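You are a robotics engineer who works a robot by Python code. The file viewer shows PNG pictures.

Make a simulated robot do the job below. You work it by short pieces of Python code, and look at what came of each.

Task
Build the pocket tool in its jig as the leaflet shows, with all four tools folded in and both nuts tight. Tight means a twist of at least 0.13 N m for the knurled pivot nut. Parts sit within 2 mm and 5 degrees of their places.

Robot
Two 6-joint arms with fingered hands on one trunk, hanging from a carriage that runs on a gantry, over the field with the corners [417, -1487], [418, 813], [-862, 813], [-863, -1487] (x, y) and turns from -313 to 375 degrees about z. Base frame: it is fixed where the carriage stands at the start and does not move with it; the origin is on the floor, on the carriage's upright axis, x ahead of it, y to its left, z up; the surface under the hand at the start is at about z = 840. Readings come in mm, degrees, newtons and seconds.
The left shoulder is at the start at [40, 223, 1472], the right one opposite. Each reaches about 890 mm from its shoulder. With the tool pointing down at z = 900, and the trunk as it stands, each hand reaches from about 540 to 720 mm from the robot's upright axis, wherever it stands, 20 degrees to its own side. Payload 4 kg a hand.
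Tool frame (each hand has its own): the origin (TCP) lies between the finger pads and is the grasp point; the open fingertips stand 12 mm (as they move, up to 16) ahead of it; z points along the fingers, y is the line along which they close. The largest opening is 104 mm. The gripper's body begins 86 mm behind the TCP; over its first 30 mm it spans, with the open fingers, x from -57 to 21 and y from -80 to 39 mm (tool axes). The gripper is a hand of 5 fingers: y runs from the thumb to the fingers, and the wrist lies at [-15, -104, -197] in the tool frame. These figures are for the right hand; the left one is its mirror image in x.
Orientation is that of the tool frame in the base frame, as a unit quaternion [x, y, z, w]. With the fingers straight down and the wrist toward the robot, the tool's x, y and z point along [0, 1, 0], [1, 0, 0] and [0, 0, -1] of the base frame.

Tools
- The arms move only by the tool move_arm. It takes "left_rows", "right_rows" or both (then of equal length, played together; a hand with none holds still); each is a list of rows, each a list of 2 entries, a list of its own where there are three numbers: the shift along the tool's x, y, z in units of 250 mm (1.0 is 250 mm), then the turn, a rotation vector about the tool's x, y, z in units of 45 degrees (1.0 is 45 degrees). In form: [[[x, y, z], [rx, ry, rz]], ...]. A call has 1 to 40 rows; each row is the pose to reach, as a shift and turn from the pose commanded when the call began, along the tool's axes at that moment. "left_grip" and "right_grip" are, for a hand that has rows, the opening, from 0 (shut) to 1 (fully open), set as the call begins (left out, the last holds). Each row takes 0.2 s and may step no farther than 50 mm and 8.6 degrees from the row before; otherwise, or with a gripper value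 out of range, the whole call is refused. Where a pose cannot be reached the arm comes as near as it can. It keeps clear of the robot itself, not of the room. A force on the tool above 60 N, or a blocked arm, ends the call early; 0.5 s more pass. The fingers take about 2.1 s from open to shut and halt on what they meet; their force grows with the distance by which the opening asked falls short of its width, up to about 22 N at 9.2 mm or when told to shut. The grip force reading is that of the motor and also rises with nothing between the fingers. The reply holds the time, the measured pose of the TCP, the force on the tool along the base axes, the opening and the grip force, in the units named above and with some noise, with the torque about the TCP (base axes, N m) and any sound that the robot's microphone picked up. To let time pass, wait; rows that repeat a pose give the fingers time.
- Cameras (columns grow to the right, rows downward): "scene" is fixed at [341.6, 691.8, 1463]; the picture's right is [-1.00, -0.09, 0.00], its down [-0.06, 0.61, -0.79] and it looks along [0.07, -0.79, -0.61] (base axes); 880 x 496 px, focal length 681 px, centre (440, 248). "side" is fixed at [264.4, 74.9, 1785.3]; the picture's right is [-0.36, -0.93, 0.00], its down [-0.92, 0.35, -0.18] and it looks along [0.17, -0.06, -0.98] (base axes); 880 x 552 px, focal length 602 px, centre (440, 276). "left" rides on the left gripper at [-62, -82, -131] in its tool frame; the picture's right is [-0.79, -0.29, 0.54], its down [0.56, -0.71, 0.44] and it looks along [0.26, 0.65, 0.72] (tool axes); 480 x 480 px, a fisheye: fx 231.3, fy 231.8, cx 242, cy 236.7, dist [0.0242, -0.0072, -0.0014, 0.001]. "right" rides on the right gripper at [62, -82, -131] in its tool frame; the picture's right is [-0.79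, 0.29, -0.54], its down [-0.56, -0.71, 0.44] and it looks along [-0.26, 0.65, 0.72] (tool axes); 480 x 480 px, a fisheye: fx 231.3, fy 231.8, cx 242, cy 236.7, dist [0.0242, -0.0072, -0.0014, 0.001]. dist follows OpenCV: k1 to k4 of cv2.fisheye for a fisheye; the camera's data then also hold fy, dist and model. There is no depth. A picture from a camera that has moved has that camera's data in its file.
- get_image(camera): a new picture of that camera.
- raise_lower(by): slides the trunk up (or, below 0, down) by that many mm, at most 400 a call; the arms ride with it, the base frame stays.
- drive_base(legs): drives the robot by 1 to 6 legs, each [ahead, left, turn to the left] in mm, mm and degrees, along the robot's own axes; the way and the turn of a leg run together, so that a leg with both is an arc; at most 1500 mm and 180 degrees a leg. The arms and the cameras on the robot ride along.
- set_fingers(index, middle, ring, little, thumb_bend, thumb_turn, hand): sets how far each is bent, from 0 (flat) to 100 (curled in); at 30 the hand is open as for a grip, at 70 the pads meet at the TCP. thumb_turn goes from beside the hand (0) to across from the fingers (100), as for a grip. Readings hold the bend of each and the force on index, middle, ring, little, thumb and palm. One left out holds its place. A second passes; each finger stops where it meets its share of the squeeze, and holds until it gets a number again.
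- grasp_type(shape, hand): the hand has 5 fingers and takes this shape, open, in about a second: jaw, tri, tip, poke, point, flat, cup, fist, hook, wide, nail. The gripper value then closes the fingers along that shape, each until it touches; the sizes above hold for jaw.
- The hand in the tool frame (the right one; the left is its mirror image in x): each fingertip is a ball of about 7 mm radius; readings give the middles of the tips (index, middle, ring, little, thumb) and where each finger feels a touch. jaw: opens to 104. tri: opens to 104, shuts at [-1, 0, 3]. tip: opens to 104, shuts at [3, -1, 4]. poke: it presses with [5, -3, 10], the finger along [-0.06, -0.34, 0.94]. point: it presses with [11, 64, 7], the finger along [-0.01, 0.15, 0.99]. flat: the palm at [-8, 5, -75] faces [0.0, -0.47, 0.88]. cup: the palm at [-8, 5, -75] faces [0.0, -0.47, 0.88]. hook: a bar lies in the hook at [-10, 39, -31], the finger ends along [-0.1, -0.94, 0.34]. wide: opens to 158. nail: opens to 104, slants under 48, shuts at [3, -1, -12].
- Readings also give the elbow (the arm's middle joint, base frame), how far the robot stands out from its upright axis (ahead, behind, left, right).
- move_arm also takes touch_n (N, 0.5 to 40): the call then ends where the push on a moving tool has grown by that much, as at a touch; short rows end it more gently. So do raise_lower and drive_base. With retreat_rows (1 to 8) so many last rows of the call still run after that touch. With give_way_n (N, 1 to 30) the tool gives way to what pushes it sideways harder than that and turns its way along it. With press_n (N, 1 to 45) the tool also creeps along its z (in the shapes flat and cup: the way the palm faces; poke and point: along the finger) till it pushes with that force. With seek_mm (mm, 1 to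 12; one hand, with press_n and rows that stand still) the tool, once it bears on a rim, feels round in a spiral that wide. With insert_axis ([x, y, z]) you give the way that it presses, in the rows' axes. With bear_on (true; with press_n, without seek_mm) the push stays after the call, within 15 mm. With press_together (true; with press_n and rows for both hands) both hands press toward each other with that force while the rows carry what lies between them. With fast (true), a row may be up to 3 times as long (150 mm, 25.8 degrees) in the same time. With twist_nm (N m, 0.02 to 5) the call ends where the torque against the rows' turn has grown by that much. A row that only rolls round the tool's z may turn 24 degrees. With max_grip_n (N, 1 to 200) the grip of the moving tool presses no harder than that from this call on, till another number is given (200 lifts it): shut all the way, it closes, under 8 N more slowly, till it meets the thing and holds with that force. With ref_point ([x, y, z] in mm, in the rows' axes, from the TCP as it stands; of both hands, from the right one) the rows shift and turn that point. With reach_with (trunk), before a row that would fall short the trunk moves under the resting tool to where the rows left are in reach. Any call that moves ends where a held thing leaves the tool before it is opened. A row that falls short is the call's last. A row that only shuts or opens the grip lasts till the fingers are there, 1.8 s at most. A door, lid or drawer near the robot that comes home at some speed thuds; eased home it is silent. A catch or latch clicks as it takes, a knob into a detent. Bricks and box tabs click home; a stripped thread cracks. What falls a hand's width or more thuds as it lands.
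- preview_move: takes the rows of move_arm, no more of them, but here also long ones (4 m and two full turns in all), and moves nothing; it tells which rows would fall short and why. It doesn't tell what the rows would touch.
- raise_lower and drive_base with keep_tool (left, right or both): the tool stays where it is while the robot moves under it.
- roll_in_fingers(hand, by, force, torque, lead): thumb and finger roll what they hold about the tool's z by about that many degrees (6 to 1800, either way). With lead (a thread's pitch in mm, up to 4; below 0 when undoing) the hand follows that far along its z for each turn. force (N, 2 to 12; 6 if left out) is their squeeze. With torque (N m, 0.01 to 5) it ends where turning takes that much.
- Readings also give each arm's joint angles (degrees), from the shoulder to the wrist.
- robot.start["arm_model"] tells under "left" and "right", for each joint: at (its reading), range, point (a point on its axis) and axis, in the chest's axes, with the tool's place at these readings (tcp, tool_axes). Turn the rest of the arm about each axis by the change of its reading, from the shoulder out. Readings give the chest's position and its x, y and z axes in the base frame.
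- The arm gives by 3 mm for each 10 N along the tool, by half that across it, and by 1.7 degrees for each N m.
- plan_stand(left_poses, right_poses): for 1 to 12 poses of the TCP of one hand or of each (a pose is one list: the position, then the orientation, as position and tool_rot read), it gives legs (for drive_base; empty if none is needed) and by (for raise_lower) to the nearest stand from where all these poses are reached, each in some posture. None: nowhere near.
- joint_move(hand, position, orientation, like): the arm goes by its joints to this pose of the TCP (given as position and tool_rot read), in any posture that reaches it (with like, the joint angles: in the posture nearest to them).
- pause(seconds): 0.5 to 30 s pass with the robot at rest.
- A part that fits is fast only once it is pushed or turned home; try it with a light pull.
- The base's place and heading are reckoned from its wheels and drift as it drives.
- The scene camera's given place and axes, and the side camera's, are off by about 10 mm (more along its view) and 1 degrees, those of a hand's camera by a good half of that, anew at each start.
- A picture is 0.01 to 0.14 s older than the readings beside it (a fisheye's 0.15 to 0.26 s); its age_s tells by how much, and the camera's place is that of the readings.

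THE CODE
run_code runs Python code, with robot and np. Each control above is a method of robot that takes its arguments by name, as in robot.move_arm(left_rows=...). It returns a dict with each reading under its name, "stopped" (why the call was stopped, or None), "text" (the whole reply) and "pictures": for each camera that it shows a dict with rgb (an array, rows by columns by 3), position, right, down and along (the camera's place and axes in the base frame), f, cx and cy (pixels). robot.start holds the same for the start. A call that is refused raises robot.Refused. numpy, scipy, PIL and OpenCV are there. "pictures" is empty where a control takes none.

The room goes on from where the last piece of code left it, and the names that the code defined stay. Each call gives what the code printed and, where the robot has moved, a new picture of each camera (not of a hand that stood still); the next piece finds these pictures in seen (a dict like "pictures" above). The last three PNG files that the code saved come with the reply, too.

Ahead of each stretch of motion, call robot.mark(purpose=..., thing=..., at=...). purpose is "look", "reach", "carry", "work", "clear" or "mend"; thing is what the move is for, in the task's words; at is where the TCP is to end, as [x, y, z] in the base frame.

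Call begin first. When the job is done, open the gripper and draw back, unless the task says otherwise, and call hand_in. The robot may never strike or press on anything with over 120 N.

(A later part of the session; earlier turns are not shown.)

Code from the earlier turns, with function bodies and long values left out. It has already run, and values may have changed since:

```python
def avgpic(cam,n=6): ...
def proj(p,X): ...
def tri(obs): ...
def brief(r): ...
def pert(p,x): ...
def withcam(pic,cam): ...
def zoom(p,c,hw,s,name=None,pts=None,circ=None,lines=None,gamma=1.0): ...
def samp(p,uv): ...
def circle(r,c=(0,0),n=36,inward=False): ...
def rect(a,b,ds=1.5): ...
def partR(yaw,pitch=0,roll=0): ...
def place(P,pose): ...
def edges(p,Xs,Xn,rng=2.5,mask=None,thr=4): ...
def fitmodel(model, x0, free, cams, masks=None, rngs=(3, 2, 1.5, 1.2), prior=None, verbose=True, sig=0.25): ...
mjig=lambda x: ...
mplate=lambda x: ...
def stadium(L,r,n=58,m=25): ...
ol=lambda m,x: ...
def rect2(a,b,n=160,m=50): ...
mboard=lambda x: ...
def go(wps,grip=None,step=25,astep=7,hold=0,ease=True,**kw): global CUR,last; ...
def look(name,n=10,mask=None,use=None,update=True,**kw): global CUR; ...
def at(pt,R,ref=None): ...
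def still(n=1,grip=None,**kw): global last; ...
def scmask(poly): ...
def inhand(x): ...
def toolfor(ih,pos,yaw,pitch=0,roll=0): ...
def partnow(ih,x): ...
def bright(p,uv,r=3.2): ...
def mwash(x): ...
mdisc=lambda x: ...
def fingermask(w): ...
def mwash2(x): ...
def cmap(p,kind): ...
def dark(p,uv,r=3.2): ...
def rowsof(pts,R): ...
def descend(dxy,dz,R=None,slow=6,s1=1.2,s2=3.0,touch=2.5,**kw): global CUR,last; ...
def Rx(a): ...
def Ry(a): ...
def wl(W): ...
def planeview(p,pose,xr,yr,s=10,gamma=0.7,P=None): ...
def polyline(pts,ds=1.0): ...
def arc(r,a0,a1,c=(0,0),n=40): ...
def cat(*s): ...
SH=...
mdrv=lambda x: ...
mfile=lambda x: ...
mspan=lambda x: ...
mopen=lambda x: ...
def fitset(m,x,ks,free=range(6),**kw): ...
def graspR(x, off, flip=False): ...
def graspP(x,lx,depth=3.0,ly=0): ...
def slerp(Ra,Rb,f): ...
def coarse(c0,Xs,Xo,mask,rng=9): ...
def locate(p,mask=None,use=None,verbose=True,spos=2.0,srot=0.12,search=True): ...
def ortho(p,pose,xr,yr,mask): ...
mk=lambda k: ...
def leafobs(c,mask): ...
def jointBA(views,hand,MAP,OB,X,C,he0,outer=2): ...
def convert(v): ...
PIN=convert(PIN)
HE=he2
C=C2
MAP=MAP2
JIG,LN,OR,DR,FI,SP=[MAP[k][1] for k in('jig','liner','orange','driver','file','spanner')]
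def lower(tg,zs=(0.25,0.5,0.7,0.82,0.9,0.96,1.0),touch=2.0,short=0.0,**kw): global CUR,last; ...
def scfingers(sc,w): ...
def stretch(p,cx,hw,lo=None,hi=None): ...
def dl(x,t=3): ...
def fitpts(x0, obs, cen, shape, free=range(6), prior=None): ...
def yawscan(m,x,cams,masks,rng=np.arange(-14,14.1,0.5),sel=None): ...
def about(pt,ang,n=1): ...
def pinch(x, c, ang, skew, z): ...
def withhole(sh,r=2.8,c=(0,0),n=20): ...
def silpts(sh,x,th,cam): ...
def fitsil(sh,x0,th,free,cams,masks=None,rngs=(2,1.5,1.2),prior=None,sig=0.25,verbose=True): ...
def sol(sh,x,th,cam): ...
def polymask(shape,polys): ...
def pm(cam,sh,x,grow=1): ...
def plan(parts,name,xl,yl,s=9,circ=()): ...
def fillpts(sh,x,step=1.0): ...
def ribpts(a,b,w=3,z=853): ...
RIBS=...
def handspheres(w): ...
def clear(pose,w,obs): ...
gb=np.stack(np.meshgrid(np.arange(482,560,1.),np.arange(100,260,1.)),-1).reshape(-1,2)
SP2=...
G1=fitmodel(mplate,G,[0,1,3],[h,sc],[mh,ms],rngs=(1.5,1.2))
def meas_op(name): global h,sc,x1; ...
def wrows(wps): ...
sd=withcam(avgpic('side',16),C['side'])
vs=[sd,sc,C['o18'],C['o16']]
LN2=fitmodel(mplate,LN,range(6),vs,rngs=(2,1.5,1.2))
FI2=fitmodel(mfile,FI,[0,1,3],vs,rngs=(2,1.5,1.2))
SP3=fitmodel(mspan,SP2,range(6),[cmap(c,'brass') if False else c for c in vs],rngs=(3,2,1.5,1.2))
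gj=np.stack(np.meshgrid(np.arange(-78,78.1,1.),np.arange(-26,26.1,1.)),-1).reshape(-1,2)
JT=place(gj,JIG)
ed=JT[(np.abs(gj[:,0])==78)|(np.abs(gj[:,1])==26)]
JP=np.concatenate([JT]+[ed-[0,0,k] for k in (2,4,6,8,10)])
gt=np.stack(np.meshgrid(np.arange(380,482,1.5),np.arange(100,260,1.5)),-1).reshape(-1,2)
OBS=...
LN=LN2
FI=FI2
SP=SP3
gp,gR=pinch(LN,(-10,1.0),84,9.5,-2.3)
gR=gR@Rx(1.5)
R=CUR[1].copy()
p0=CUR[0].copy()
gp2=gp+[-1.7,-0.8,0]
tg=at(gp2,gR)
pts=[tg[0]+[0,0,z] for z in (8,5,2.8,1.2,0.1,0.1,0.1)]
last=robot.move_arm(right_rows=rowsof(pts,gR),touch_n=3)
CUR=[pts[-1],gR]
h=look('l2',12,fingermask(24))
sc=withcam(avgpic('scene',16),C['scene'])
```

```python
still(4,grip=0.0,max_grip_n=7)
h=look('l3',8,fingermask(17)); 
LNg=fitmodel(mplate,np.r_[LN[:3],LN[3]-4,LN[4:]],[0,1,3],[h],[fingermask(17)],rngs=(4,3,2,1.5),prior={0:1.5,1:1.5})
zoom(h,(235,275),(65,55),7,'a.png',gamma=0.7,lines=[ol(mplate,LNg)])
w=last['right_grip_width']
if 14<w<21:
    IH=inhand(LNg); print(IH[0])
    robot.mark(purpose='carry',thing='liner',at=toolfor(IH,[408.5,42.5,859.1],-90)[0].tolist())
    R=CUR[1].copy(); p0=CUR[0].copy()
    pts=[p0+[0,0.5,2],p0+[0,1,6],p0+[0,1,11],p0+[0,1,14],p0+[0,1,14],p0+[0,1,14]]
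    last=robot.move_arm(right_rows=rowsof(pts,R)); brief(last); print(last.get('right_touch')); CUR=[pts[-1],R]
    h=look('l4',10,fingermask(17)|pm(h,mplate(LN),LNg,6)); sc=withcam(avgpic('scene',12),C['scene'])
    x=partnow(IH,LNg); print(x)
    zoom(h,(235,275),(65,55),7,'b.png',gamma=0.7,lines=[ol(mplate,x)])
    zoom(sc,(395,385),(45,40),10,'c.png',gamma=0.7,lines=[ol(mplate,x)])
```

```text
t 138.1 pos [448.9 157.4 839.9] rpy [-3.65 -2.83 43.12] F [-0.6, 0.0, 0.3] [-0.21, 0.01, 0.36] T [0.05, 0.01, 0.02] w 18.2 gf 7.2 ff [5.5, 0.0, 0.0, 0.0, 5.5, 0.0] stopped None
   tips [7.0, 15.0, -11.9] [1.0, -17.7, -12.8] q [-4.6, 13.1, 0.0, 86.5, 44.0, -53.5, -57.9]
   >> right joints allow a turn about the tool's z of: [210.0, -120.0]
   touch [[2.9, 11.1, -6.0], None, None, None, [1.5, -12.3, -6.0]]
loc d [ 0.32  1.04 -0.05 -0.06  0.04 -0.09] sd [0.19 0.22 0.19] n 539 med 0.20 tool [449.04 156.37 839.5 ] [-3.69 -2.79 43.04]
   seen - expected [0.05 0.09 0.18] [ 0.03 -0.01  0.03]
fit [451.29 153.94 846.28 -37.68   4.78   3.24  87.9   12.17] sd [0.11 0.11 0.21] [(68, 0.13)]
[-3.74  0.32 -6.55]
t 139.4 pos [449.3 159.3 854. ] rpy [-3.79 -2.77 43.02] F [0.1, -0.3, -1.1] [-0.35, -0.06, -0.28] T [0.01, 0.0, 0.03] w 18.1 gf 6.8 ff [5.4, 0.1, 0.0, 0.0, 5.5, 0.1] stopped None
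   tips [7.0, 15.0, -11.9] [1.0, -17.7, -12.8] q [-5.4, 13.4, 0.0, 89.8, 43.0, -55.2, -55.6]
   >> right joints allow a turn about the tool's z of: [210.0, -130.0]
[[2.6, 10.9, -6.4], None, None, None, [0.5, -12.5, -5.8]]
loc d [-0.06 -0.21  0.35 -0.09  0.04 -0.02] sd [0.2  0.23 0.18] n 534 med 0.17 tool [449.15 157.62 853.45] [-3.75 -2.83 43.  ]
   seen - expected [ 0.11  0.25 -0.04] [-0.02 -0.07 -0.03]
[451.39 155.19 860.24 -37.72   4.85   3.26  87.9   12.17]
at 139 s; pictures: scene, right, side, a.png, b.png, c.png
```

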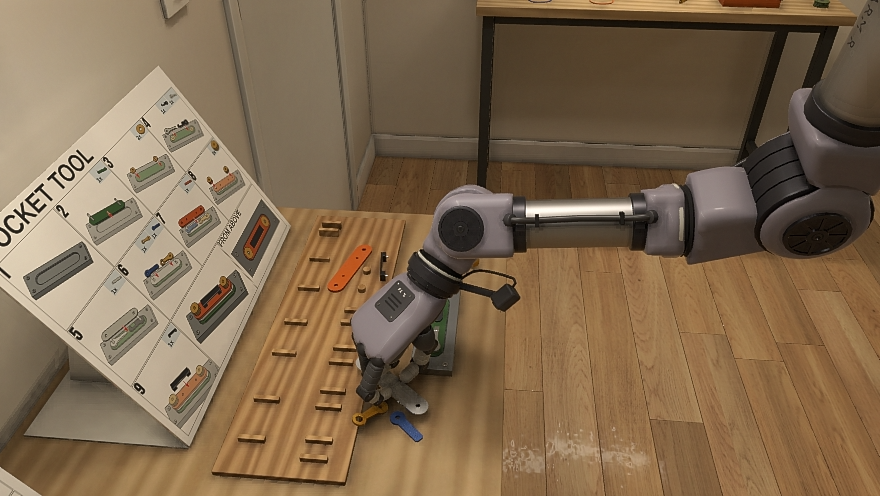

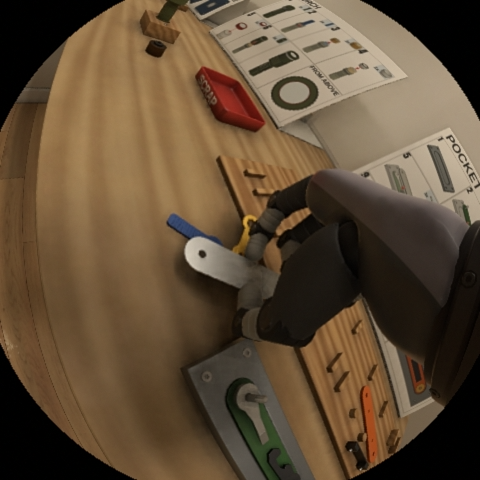

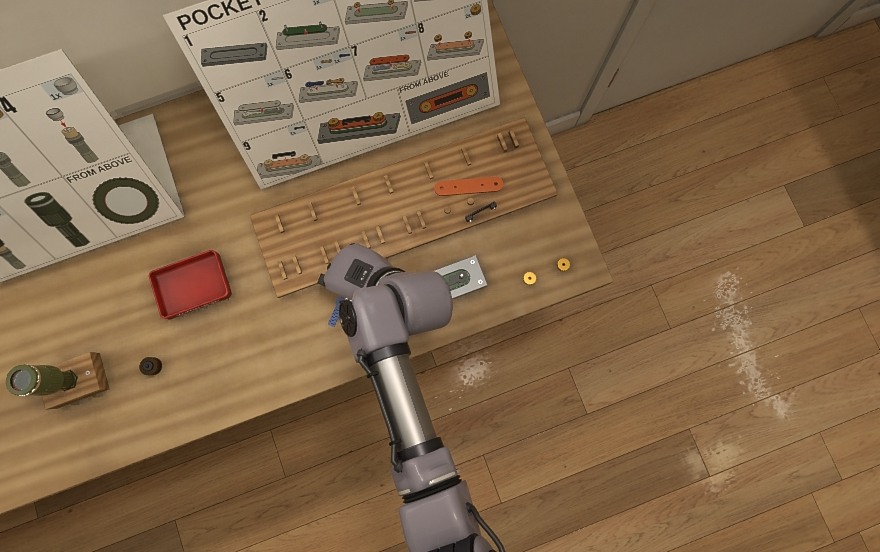

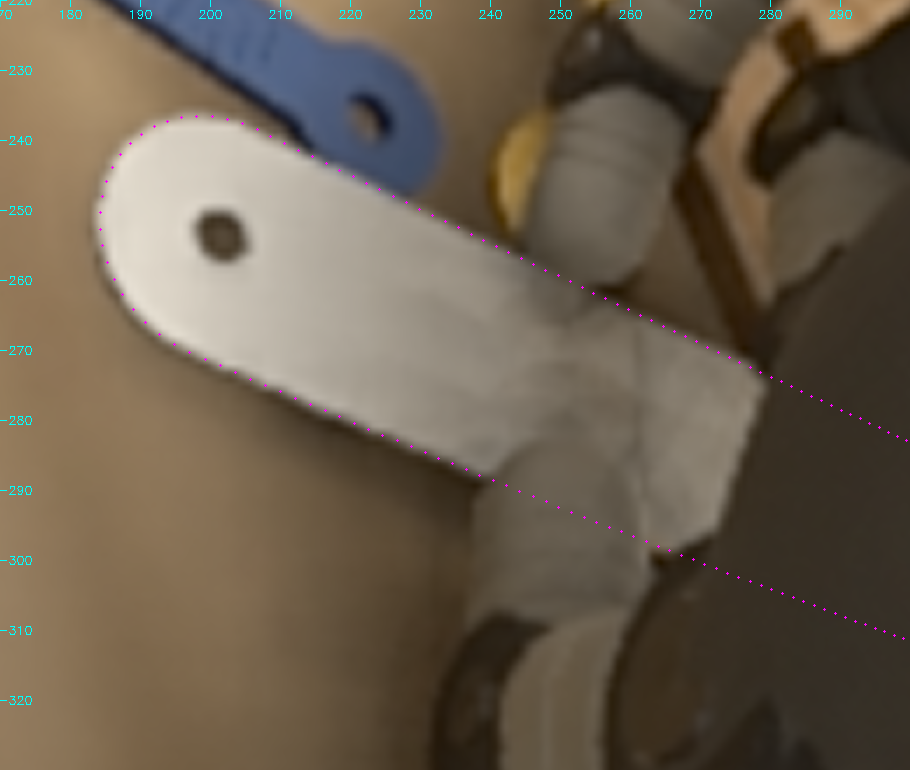

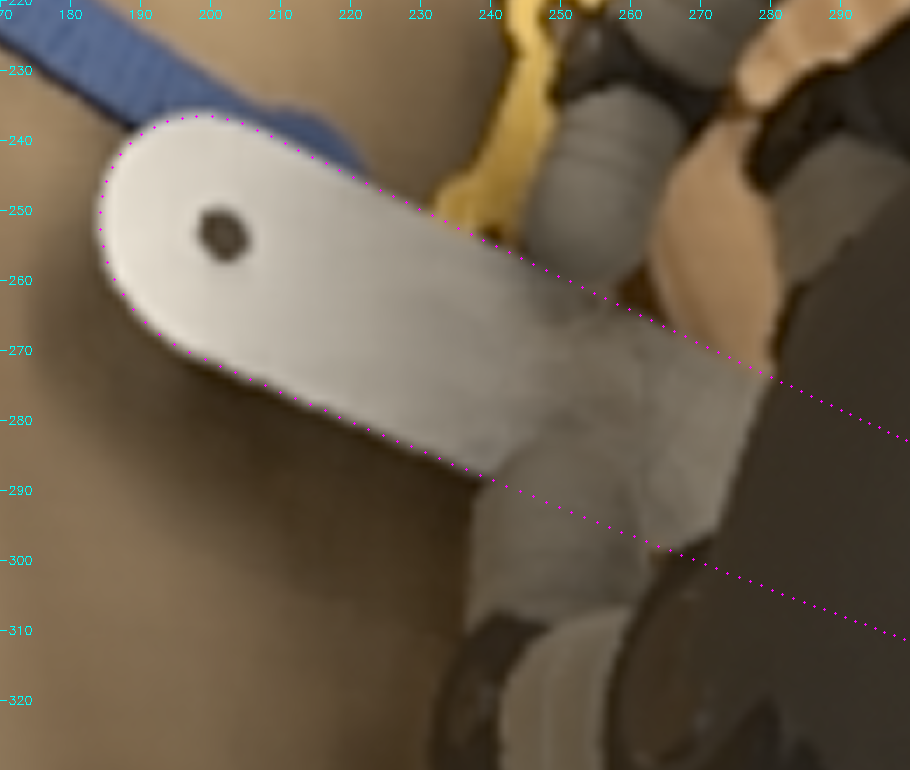

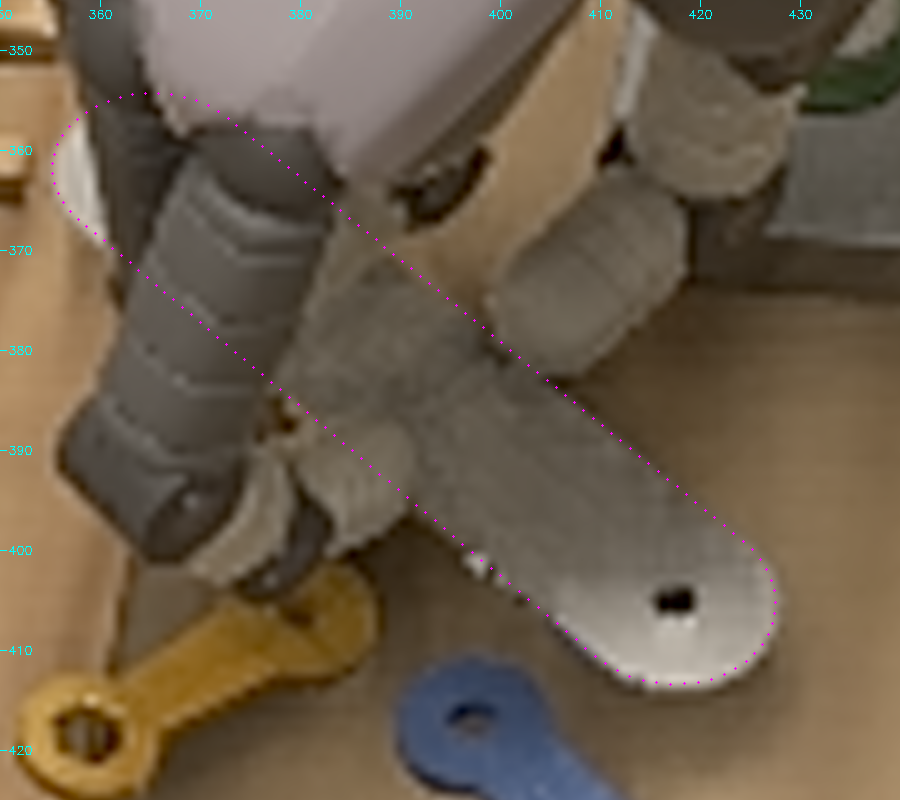

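```python
sd=withcam(avgpic('side',16),C['side'])
sdm=polymask((552,880),[[(380,250),(452,262),(455,290),(450,330),(380,330)]])
hv=[C['l1'],C['l2'],C['l4']]; hk=[fingermask(24),fingermask(24),fingermask(17)]
G1=fitmodel(mplate,G1,[0,1,3],hv+[sd],hk+[sdm],rngs=(1.5,1.2))
DR=fitmodel(mdrv,np.array([408.3,86.6,857.1,-91,-3,0]),[0,1,3],hv,hk,rngs=(1.5,1.2))
OPj=fitsil(SH['opener'],np.array([408.7,-1.2,857.1,90,-3,0]),1.5,[3],hv+[sd],hk+[sdm],rngs=(2,1.5,1.2))
zoom(h,(255,420),(60,60),7,'a.png',gamma=0.7,lines=[ol(mplate,G1),ol(mdrv,DR),sol(SH['opener'],OPj,1.5,h)])
zoom(sd,(460,280),(30,22),14,'b.png',gamma=0.8,lines=[ol(mplate,G1),sol(SH['opener'],OPj,1.5,sd)])
print(place(np.array([[44,0],[-44,0]]),G1))
```

```text
fit [408.09  43.73 852.1   90.22   0.     0.    88.    12.05] sd [0.02 0.06 0.05] [(124, 0.12), (119, 0.15), (124, 0.14), (37, 0.41)]
fit [408.11  86.84 857.1  -92.4   -3.     0.  ] sd [0.04 0.05 0.11] [(104, 0.17), (100, 0.18), (107, 0.15)]
sil [408.7   -1.2  857.1   88.11  -3.     0.  ] sd [0.08] [(58, 0.18), (48, 0.21), (59, 0.2), (47, 0.55)]
[[407.93  87.73 852.1 ]
 [408.26  -0.27 852.1 ]]
at 139 s; pictures: a.png, b.png
```

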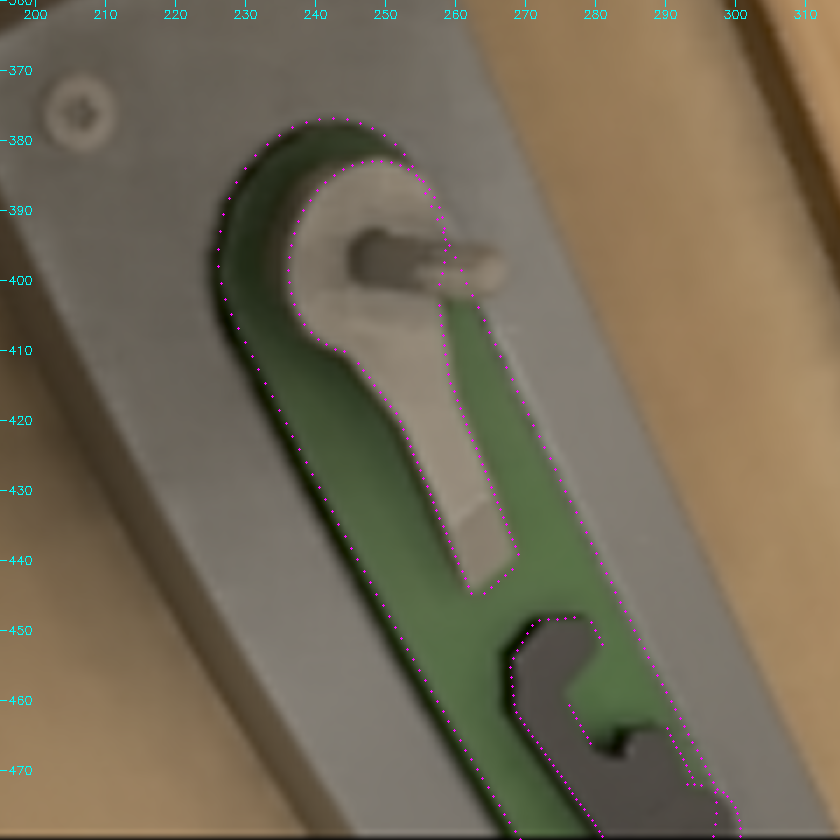

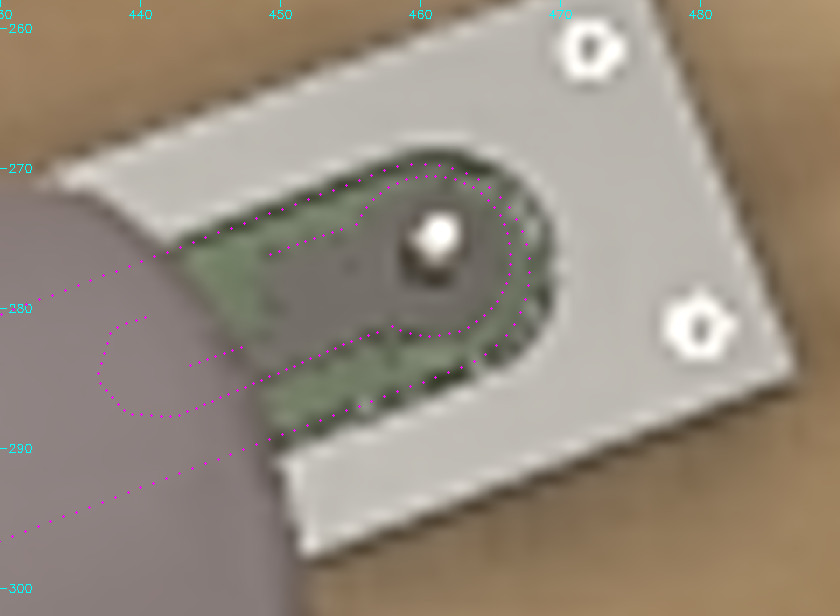

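```python
x=fitmodel(mplate,partnow(IH,LNg),[0,1,3],[h],[fingermask(17)],rngs=(1.5,1.2)); IH=inhand(x)
CEN=np.array([408.2,43.0])
wps=[toolfor(IH,[449,146,879],-42,3,2),toolfor(IH,[428,95,889],-68),toolfor(IH,[410,48,888],-88),toolfor(IH,[*CEN,883],-89.8),toolfor(IH,[*CEN,878.5],-89.8)]
go(wps,step=20,astep=6,hold=2)
def plmask(cam,x,g=3): return pm(cam,mplate(x),x,g)
x=partnow(IH,LNg)
h=look('l5',12,fingermask(17)|plmask(dict(h,position=CUR[0]+CUR[1]@HE[0]) if False else C['l4'],partnow(IH,LNg)*0+np.r_[C['l4']['position']*0,np.zeros(5)]+fitmodel(mplate,np.array([451.39,155.19,860.24,-37.72,4.85,3.26,87.9,12.17]),[0],[C['l4']],[fingermask(17)],verbose=False)))
sc=withcam(avgpic('scene',16),C['scene']); sd=withcam(avgpic('side',16),C['side'])
x=partnow(IH,LNg); print(x)
PL=np.array([408.0,87.0,872.3]); PR=np.array([408.4,-1.0,872.3])
zoom(h,(235,280),(75,60),6,'a.png',gamma=0.7,lines=[ol(mplate,x)],pts=[PL,PR])
zoom(sc,(437,315),(40,50),10,'b.png',gamma=0.7,lines=[ol(mplate,x)],pts=[PL,PR])
zoom(sd,(435,285),(50,35),9,'c.png',gamma=0.8,lines=[ol(mplate,x)],pts=[PL,PR])
```

```text
fit [451.24 155.18 860.24 -38.07   4.85   3.26  87.9   12.17] sd [0.1  0.11 0.21] [(68, 0.1)]
t 142.1 pos [406.6  47.3 871.6] rpy [ 0.49  1.09 -8.59] F [-0.3, 0.1, -0.4] [0.24, -0.15, -0.3] T [0.04, 0.02, 0.02] w 17.7 gf 7.3 ff [5.2, 0.0, 0.0, 0.1, 5.2, 0.1] stopped None
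   tips [7.0, 15.0, -11.9] [0.0, -18.3, -13.3] q [-16.3, 19.2, 0.0, 95.1, 11.2, -43.2, 13.7]
   >> right joints allow a turn about the tool's z of: [170.0, -170.0]
loc d [-0.36 -2.13 -0.04  0.   -0.07  0.02] sd [0.27 0.29 0.29] n 416 med 0.13 tool [407.67  46.53 872.14] [ 0.36  1.14 -8.57]
   seen - expected [-0.77 -0.18  0.16] [-0.17  0.01  0.36]
[407.45  42.84 878.67 -89.44   0.17  -0.02  87.9   12.17]
at 142 s; pictures: scene, right, side, a.png, b.png, c.png
```

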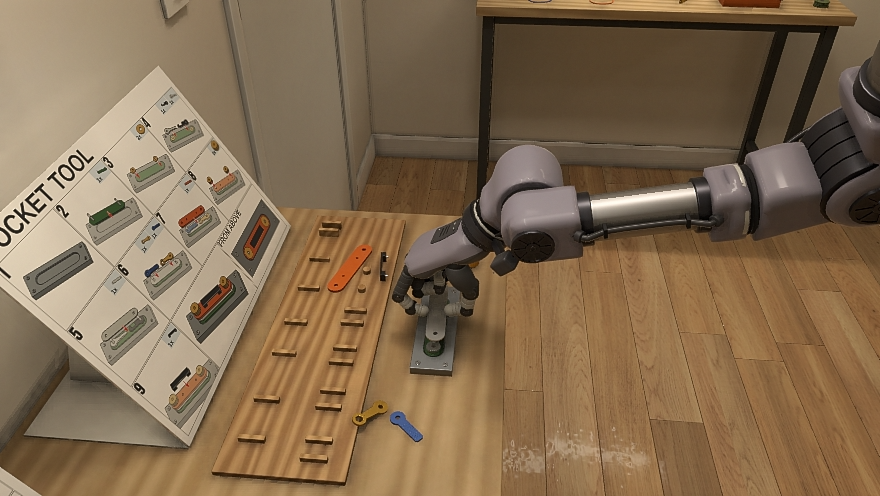

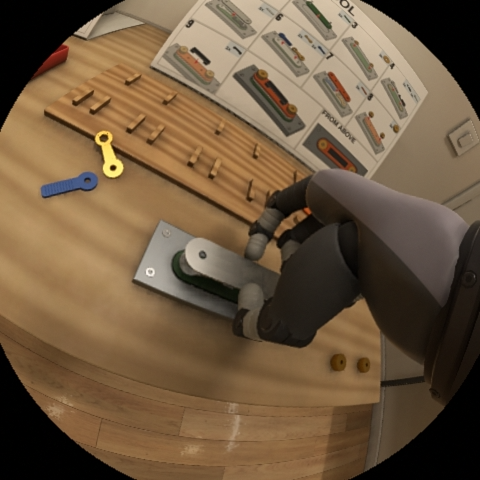

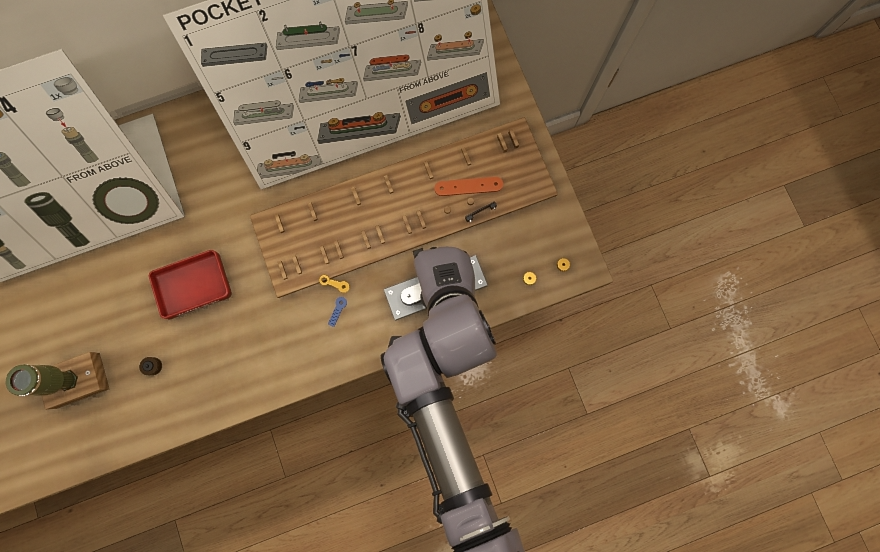

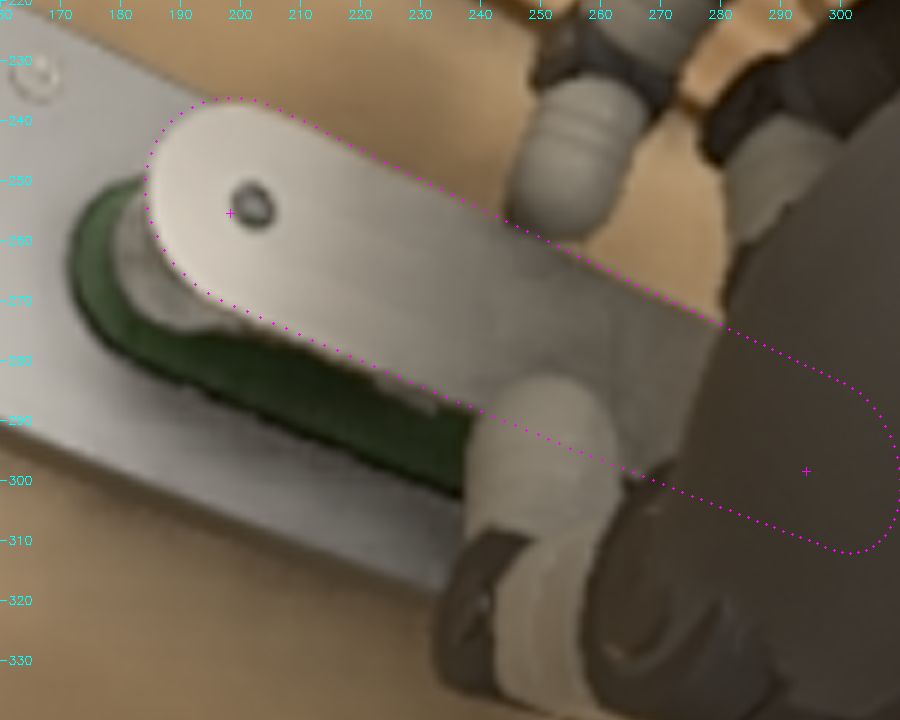

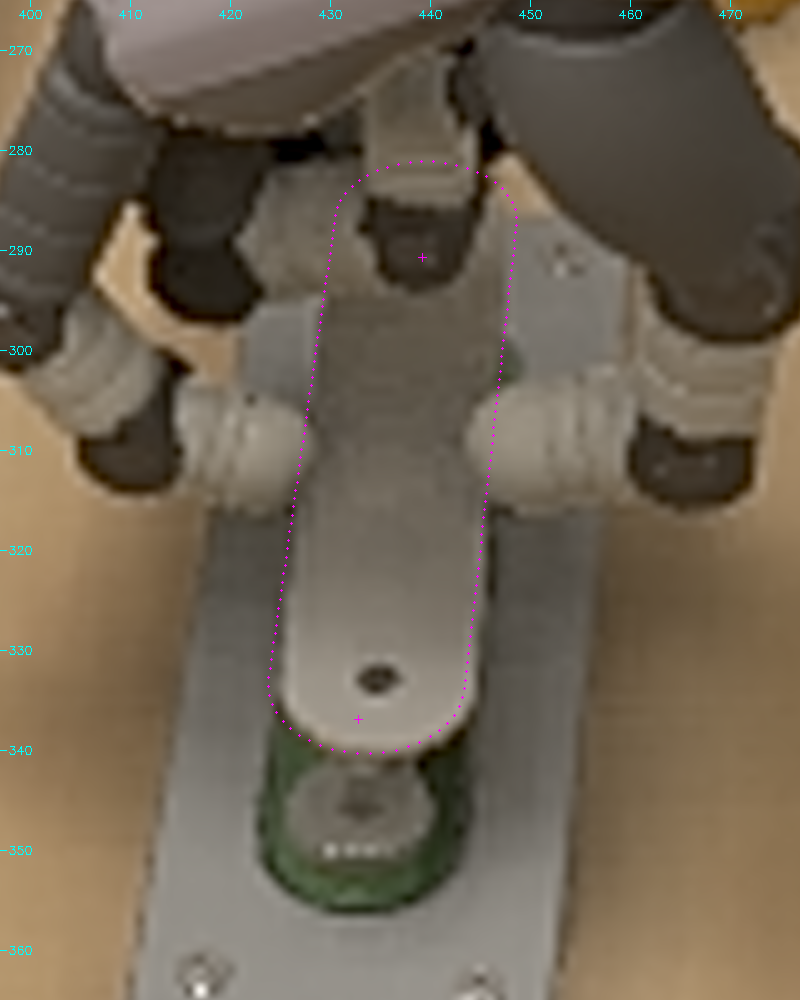

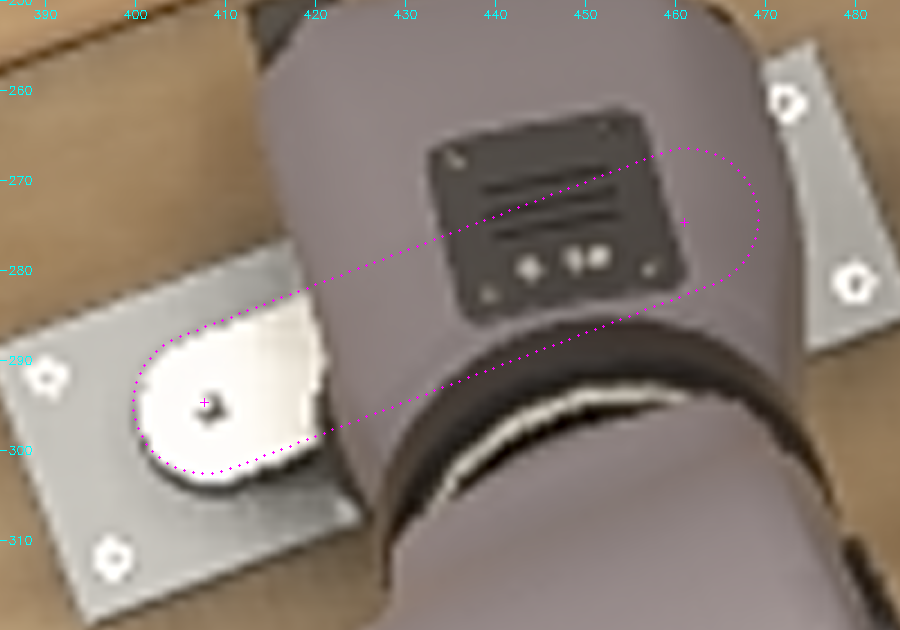

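```python
def relfit(x,name,th=2,show=True):
    u=proj(sc,CUR[0]+CUR[1]@PIN)
    o=u-proj(sc,np.array([407.45,52,876]))
    sm=polymask((496,880),[np.round(np.array(p)+o).astype(int) for p in [[(400,300),(429,303),(430,308),(427,318),(400,320)],[(443,306),(449,300),(475,298),(475,320),(446,318)],[(400,260),(446,260),(446,288),(443,296),(400,296)],[(447,260),(480,260),(480,298),(455,286),(447,282)]]])
    sdm=polymask((552,880),[[(412,250),(470,250),(475,290),(475,330),(424,330),(419,290)]])
    return sm,sdm
sm,sdm=relfit(x,'l5')
xs=fitsil(mplate(x),x,2,[0,1,3],[sc,sd],[sm,sdm],rngs=(2.5,2,1.5,1.2))
xs2=fitmodel(mplate,x,[0,1,3],[sc,sd],[sm,sdm],rngs=(2.5,2,1.5,1.2))
xh=fitmodel(mplate,x,[0,1,3],[h],[fingermask(17)],rngs=(1.5,1.2))
print('holes scene',place(np.array([[-44,0],[44,0]]),xs)); print('holes hand',place(np.array([[-44,0],[44,0]]),xh))
# things below, per camera
mh=fingermask(17)|plmask(h,xh,2); ms=sm|plmask(sc,xs,1)
Dh=fitmodel(mdrv,DR,[0,1],[h],[mh],rngs=(2,1.5,1.2)); Ds=fitmodel(mdrv,DR,[0,1],[sc],[ms],rngs=(2,1.5,1.2))
Gh=fitmodel(mplate,G1,[0,1],[h],[mh],rngs=(2,1.5,1.2)); Gs=fitmodel(mplate,G1,[0,1],[sc],[ms],rngs=(2,1.5,1.2))
Jh=fitmodel(mjig,JIG,[0,1,3],[h],[mh],rngs=(2,1.5,1.2))
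zoom(sc,(437,320),(30,42),12,'b.png',gamma=0.7,lines=[ol(mplate,xs),ol(mdrv,Ds)],pts=[PL,PR])
```

```text
sil [407.33  41.8  878.67 -87.76   0.17  -0.02  87.9   12.17] sd [0.08 0.21 0.13] [(90, 0.25), (45, 0.16)]
fit [407.24  42.47 878.67 -87.74   0.17  -0.02  87.9   12.17] sd [0.08 0.15 0.13] [(89, 0.18), (46, 0.14)]
fit [407.29  42.32 878.67 -88.89   0.17  -0.02  87.9   12.17] sd [0.11 0.09 0.18] [(69, 0.12)]
holes scene [[405.61  85.77 878.55]
 [409.05  -2.17 878.8 ]]
holes hand [[406.44  86.31 878.55]
 [408.14  -1.68 878.8 ]]
fit [407.98  86.8  857.1  -92.4   -3.     0.  ] sd [0.1 0.1] [(24, 0.11)]
fit [407.97  87.17 857.1  -92.4   -3.     0.  ] sd [0.15 0.24] [(42, 0.26)]
fit [408.22  43.84 852.1   90.22   0.     0.    88.    12.05] sd [0.07 0.12] [(49, 0.14)]
fit [407.9   45.31 852.1   90.22   0.     0.    88.    12.05] sd [0.16 0.2 ] [(47, 0.31)]
fit [408.07  41.86 850.32  90.08  -0.08  -0.08 155.55  51.28] sd [0.1  0.06 0.11] [(91, 0.05)]
at 142 s; pictures: b.png
```

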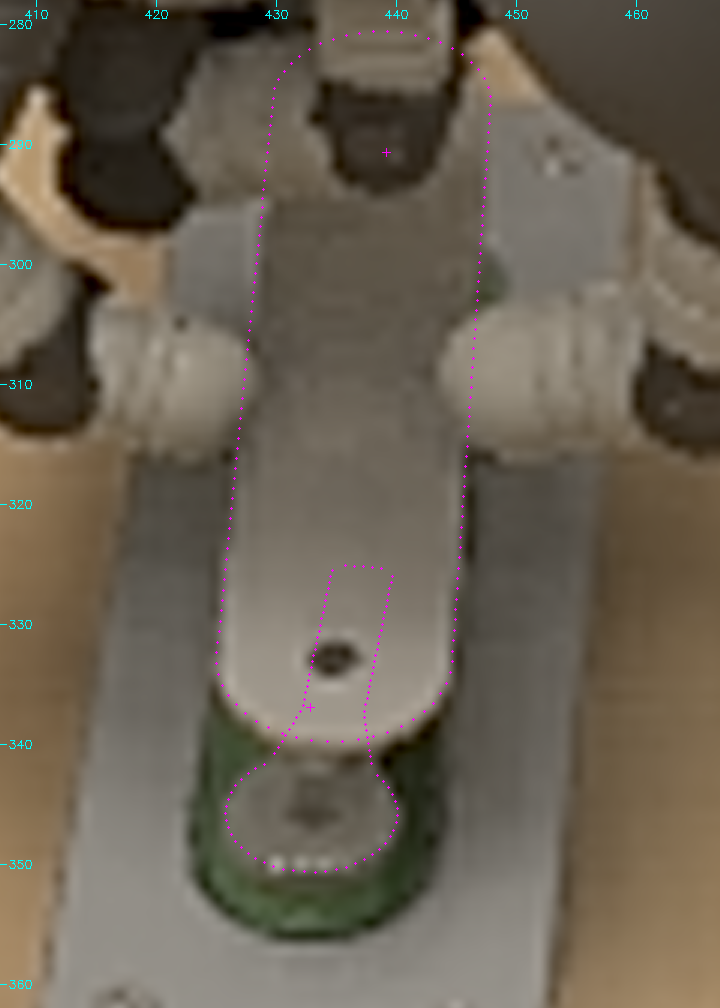

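```python
def plateholes(x,r=2.75):
    P,N=stadium(x[6],x[7]); 
    a=withhole((P,N),r,(-x[6]/2,0)); return withhole(a,r,(x[6]/2,0))
xj=fitmodel(plateholes,xs2,range(6),[h,sc,sd],[fingermask(17),sm,sdm],rngs=(2,1.5,1.2))
print(place(np.array([[-44,0],[44,0]]),xj))
print(tri([(h,(202.4,254.2)),(sc,(434.6,332.9)),(sd,(408.2,295.6))]))
zoom(h,(225,270),(55,45),8,'a.png',gamma=0.7,lines=[place(plateholes(xj)[0],xj)],pts=[PL,PR])
zoom(sc,(437,320),(30,42),12,'b.png',gamma=0.7,lines=[place(plateholes(xj)[0],xj)],pts=[PL,PR])
```

```text
fit [407.29  42.7  878.89 -88.01  -0.85  -0.99  87.9   12.17] sd [0.08 0.08 0.24 0.12 0.33 0.46] [(88, 0.16), (110, 0.23), (63, 0.2)]
[[405.76  86.66 879.54]
 [408.82  -1.27 878.24]]
[405.76  86.66 879.37]
at 142 s; pictures: a.png, b.png
```

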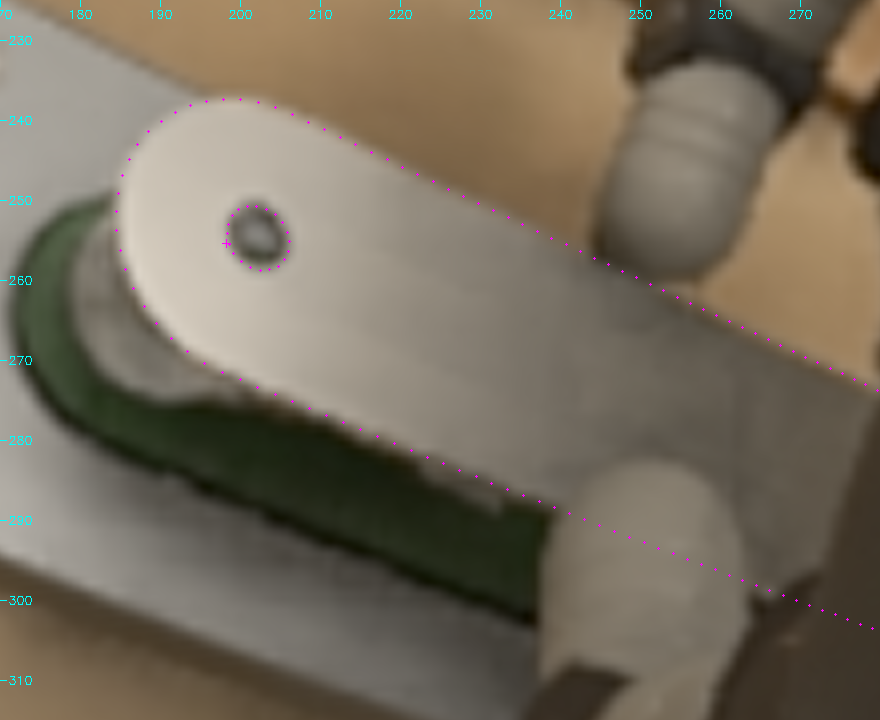

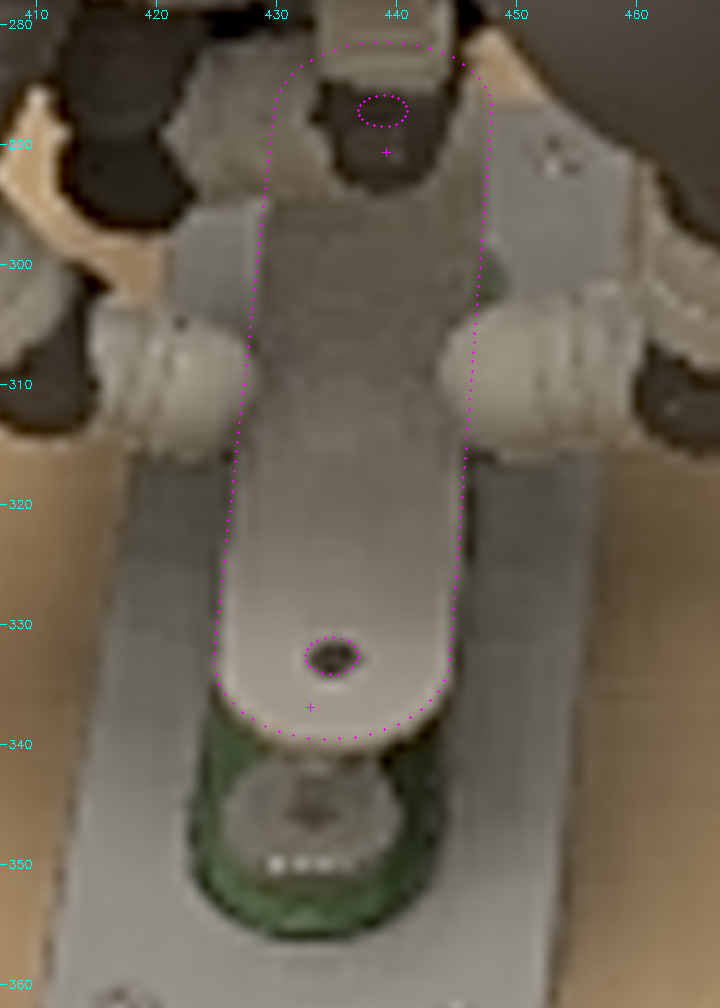

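```python
IH=inhand(xj)
tg=toolfor(IH,[408.2,42.9,875.8],-89.74,0,-0.5)
last=robot.move_arm(right_rows=wrows([(tg[0]+[0,0,1.5],tg[1]),tg,tg,tg])); brief(last); CUR=[tg[0],tg[1]]
LM=fingermask(17)|plmask(C['l5'],xj,3)
def meas_pl(name,x,w=17):
    global h,sc,sd,xj
    h=look(name,12,LM); sc=withcam(avgpic('scene',16),C['scene']); sd=withcam(avgpic('side',16),C['side'])
    x=partnow(IH,x); sm,sdm=relfit(x,name)
    xj=fitmodel(plateholes,x,range(6),[h,sc,sd],[fingermask(w),sm,sdm],rngs=(2,1.5,1.2))
    print(place(np.array([[-44,0],[44,0]]),xj))
    zoom(h,(225,270),(55,45),8,'a.png',gamma=0.7,lines=[place(plateholes(xj)[0],xj)],pts=[PL,PR])
    zoom(sc,(437,320),(30,42),12,'b.png',gamma=0.7,lines=[place(plateholes(xj)[0],xj)],pts=[PL,PR])
meas_pl('l6',xj)
```

```text
t 143.0 pos [408.3  46.9 869.6] rpy [ -0.13   0.56 -10.23] F [-0.5, -0.4, 0.5] [0.34, -0.3, -0.05] T [0.0, 0.03, -0.04] w 17.7 gf 6.7 ff [5.3, 0.1, 0.0, 0.0, 5.4, 0.0] stopped None
   tips [7.0, 15.0, -11.9] [0.0, -18.3, -13.3] q [-16.1, 18.1, 0.0, 94.3, 7.8, -42.5, 16.3]
   >> right joints allow a turn about the tool's z of: [170.0, -170.0]
loc d [ 0.15 -0.29  0.39  0.05 -0.02  0.  ] sd [0.26 0.28 0.27] n 419 med 0.15 tool [408.7   45.97 869.58] [ -0.26   0.58 -10.35]
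   seen - expected [-0.05 -0.65  0.58] [ 0.13  0.06 -0.03]
fit [408.23  42.37 876.36 -89.73  -0.31  -0.61  87.9   12.17] sd [0.08 0.08 0.22 0.12 0.29 0.43] [(88, 0.16), (112, 0.16), (67, 0.14)]
[[408.02  86.37 876.6 ]
 [408.43  -1.63 876.12]]
at 143 s; pictures: scene, side, a.png, b.png
```

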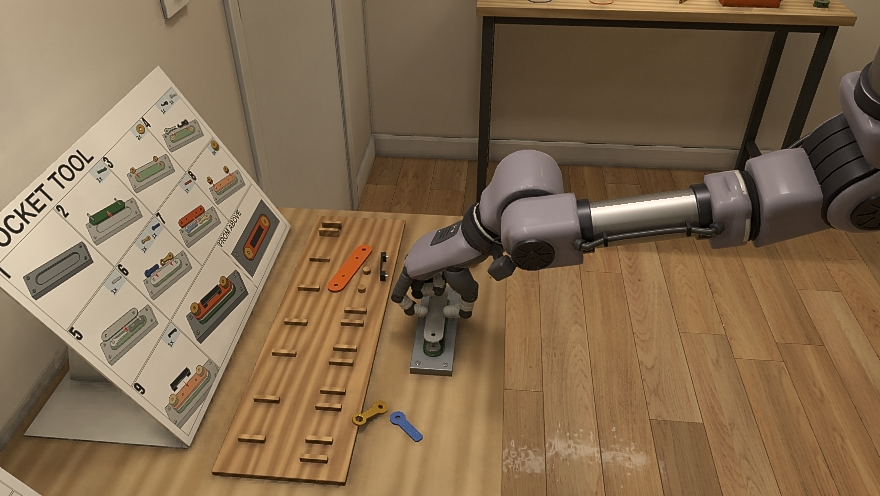

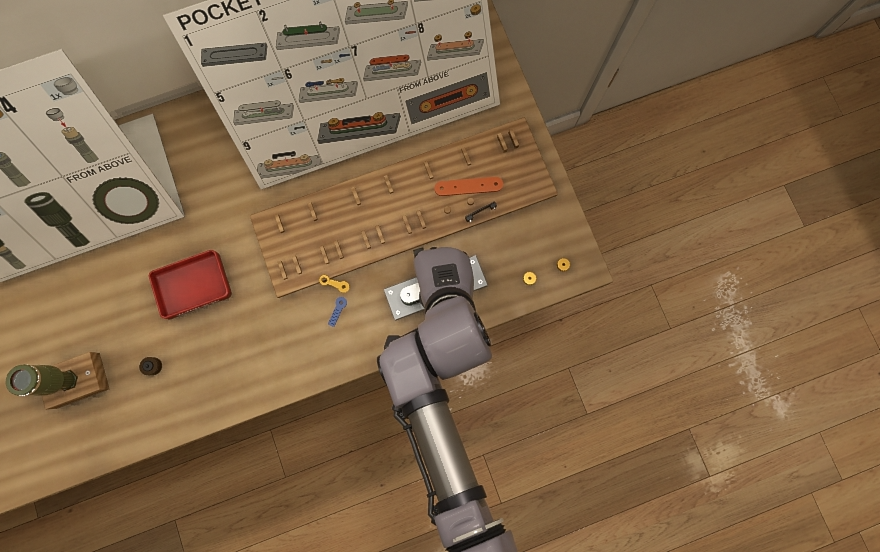

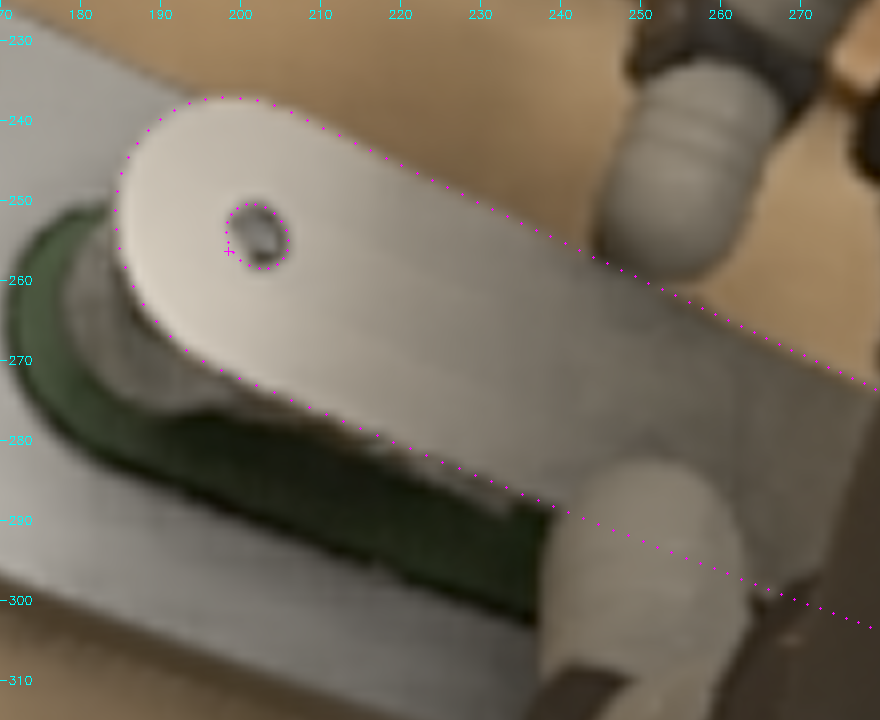

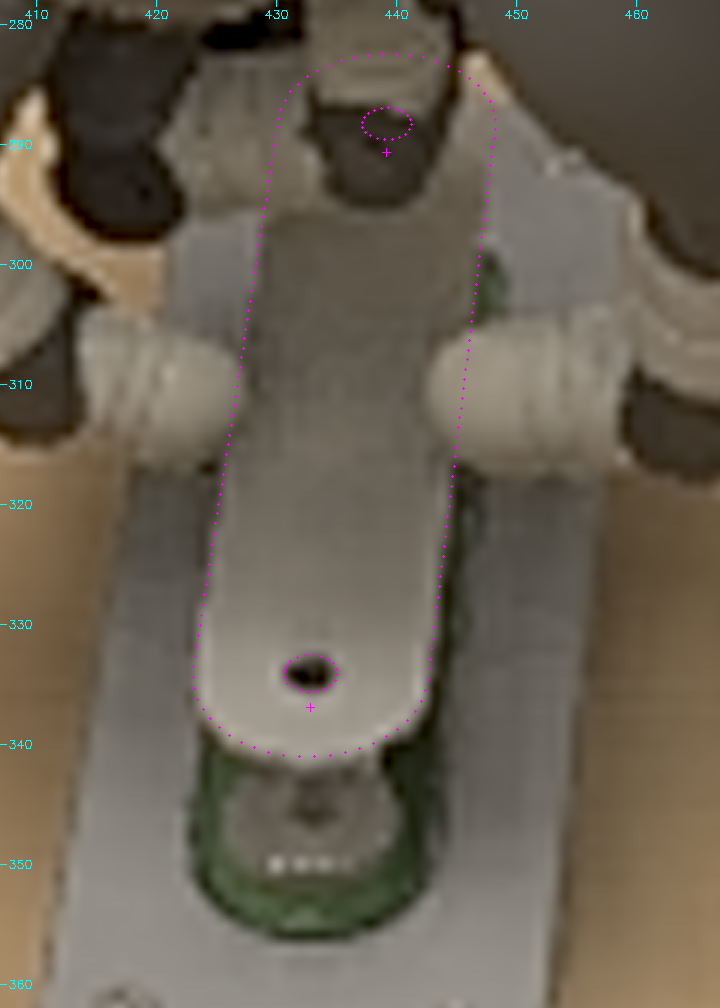

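```python
IH=inhand(xj)
R=CUR[1].copy(); p0=CUR[0].copy()
pts=[p0+[0,0.4,-z] for z in (1,2.2,3.4,4.6,6,7.5,9,9,9)]
last=robot.move_arm(right_rows=rowsof(pts,R),touch_n=3.5); brief(last); CUR=[pts[-1],R]
meas_pl('l7',xj)
```

```text
t 145.0 pos [409.3  47.5 860.7] rpy [ -0.13   0.56 -10.23] F [0.4, -0.4, -0.8] [-0.59, 0.0, -0.15] T [0.03, -0.01, 0.01] w 17.7 gf 7.0 ff [5.3, 0.0, 0.0, 0.1, 5.3, 0.0] stopped None
   tips [7.0, 15.0, -11.9] [0.0, -18.3, -13.3] q [-15.4, 17.4, 0.0, 92.4, 7.6, -41.2, 15.6]
   >> right joints allow a turn about the tool's z of: [170.0, -170.0]
loc d [ 0.22 -0.21  0.52  0.04 -0.02  0.01] sd [0.24 0.26 0.26] n 417 med 0.14 tool [408.93  46.5  861.15] [ -0.24   0.58 -10.27]
   seen - expected [0.23 0.13 0.58] [ 0.03 -0.    0.08]
fit [408.61  42.61 867.43 -89.63  -1.05   1.39  87.9   12.17] sd [0.08 0.08 0.22 0.13 0.3  0.48] [(87, 0.16), (112, 0.21), (67, 0.12)]
[[408.33  86.6  868.24]
 [408.89  -1.38 866.63]]
at 145 s; pictures: scene, right, side, a.png, b.png
```

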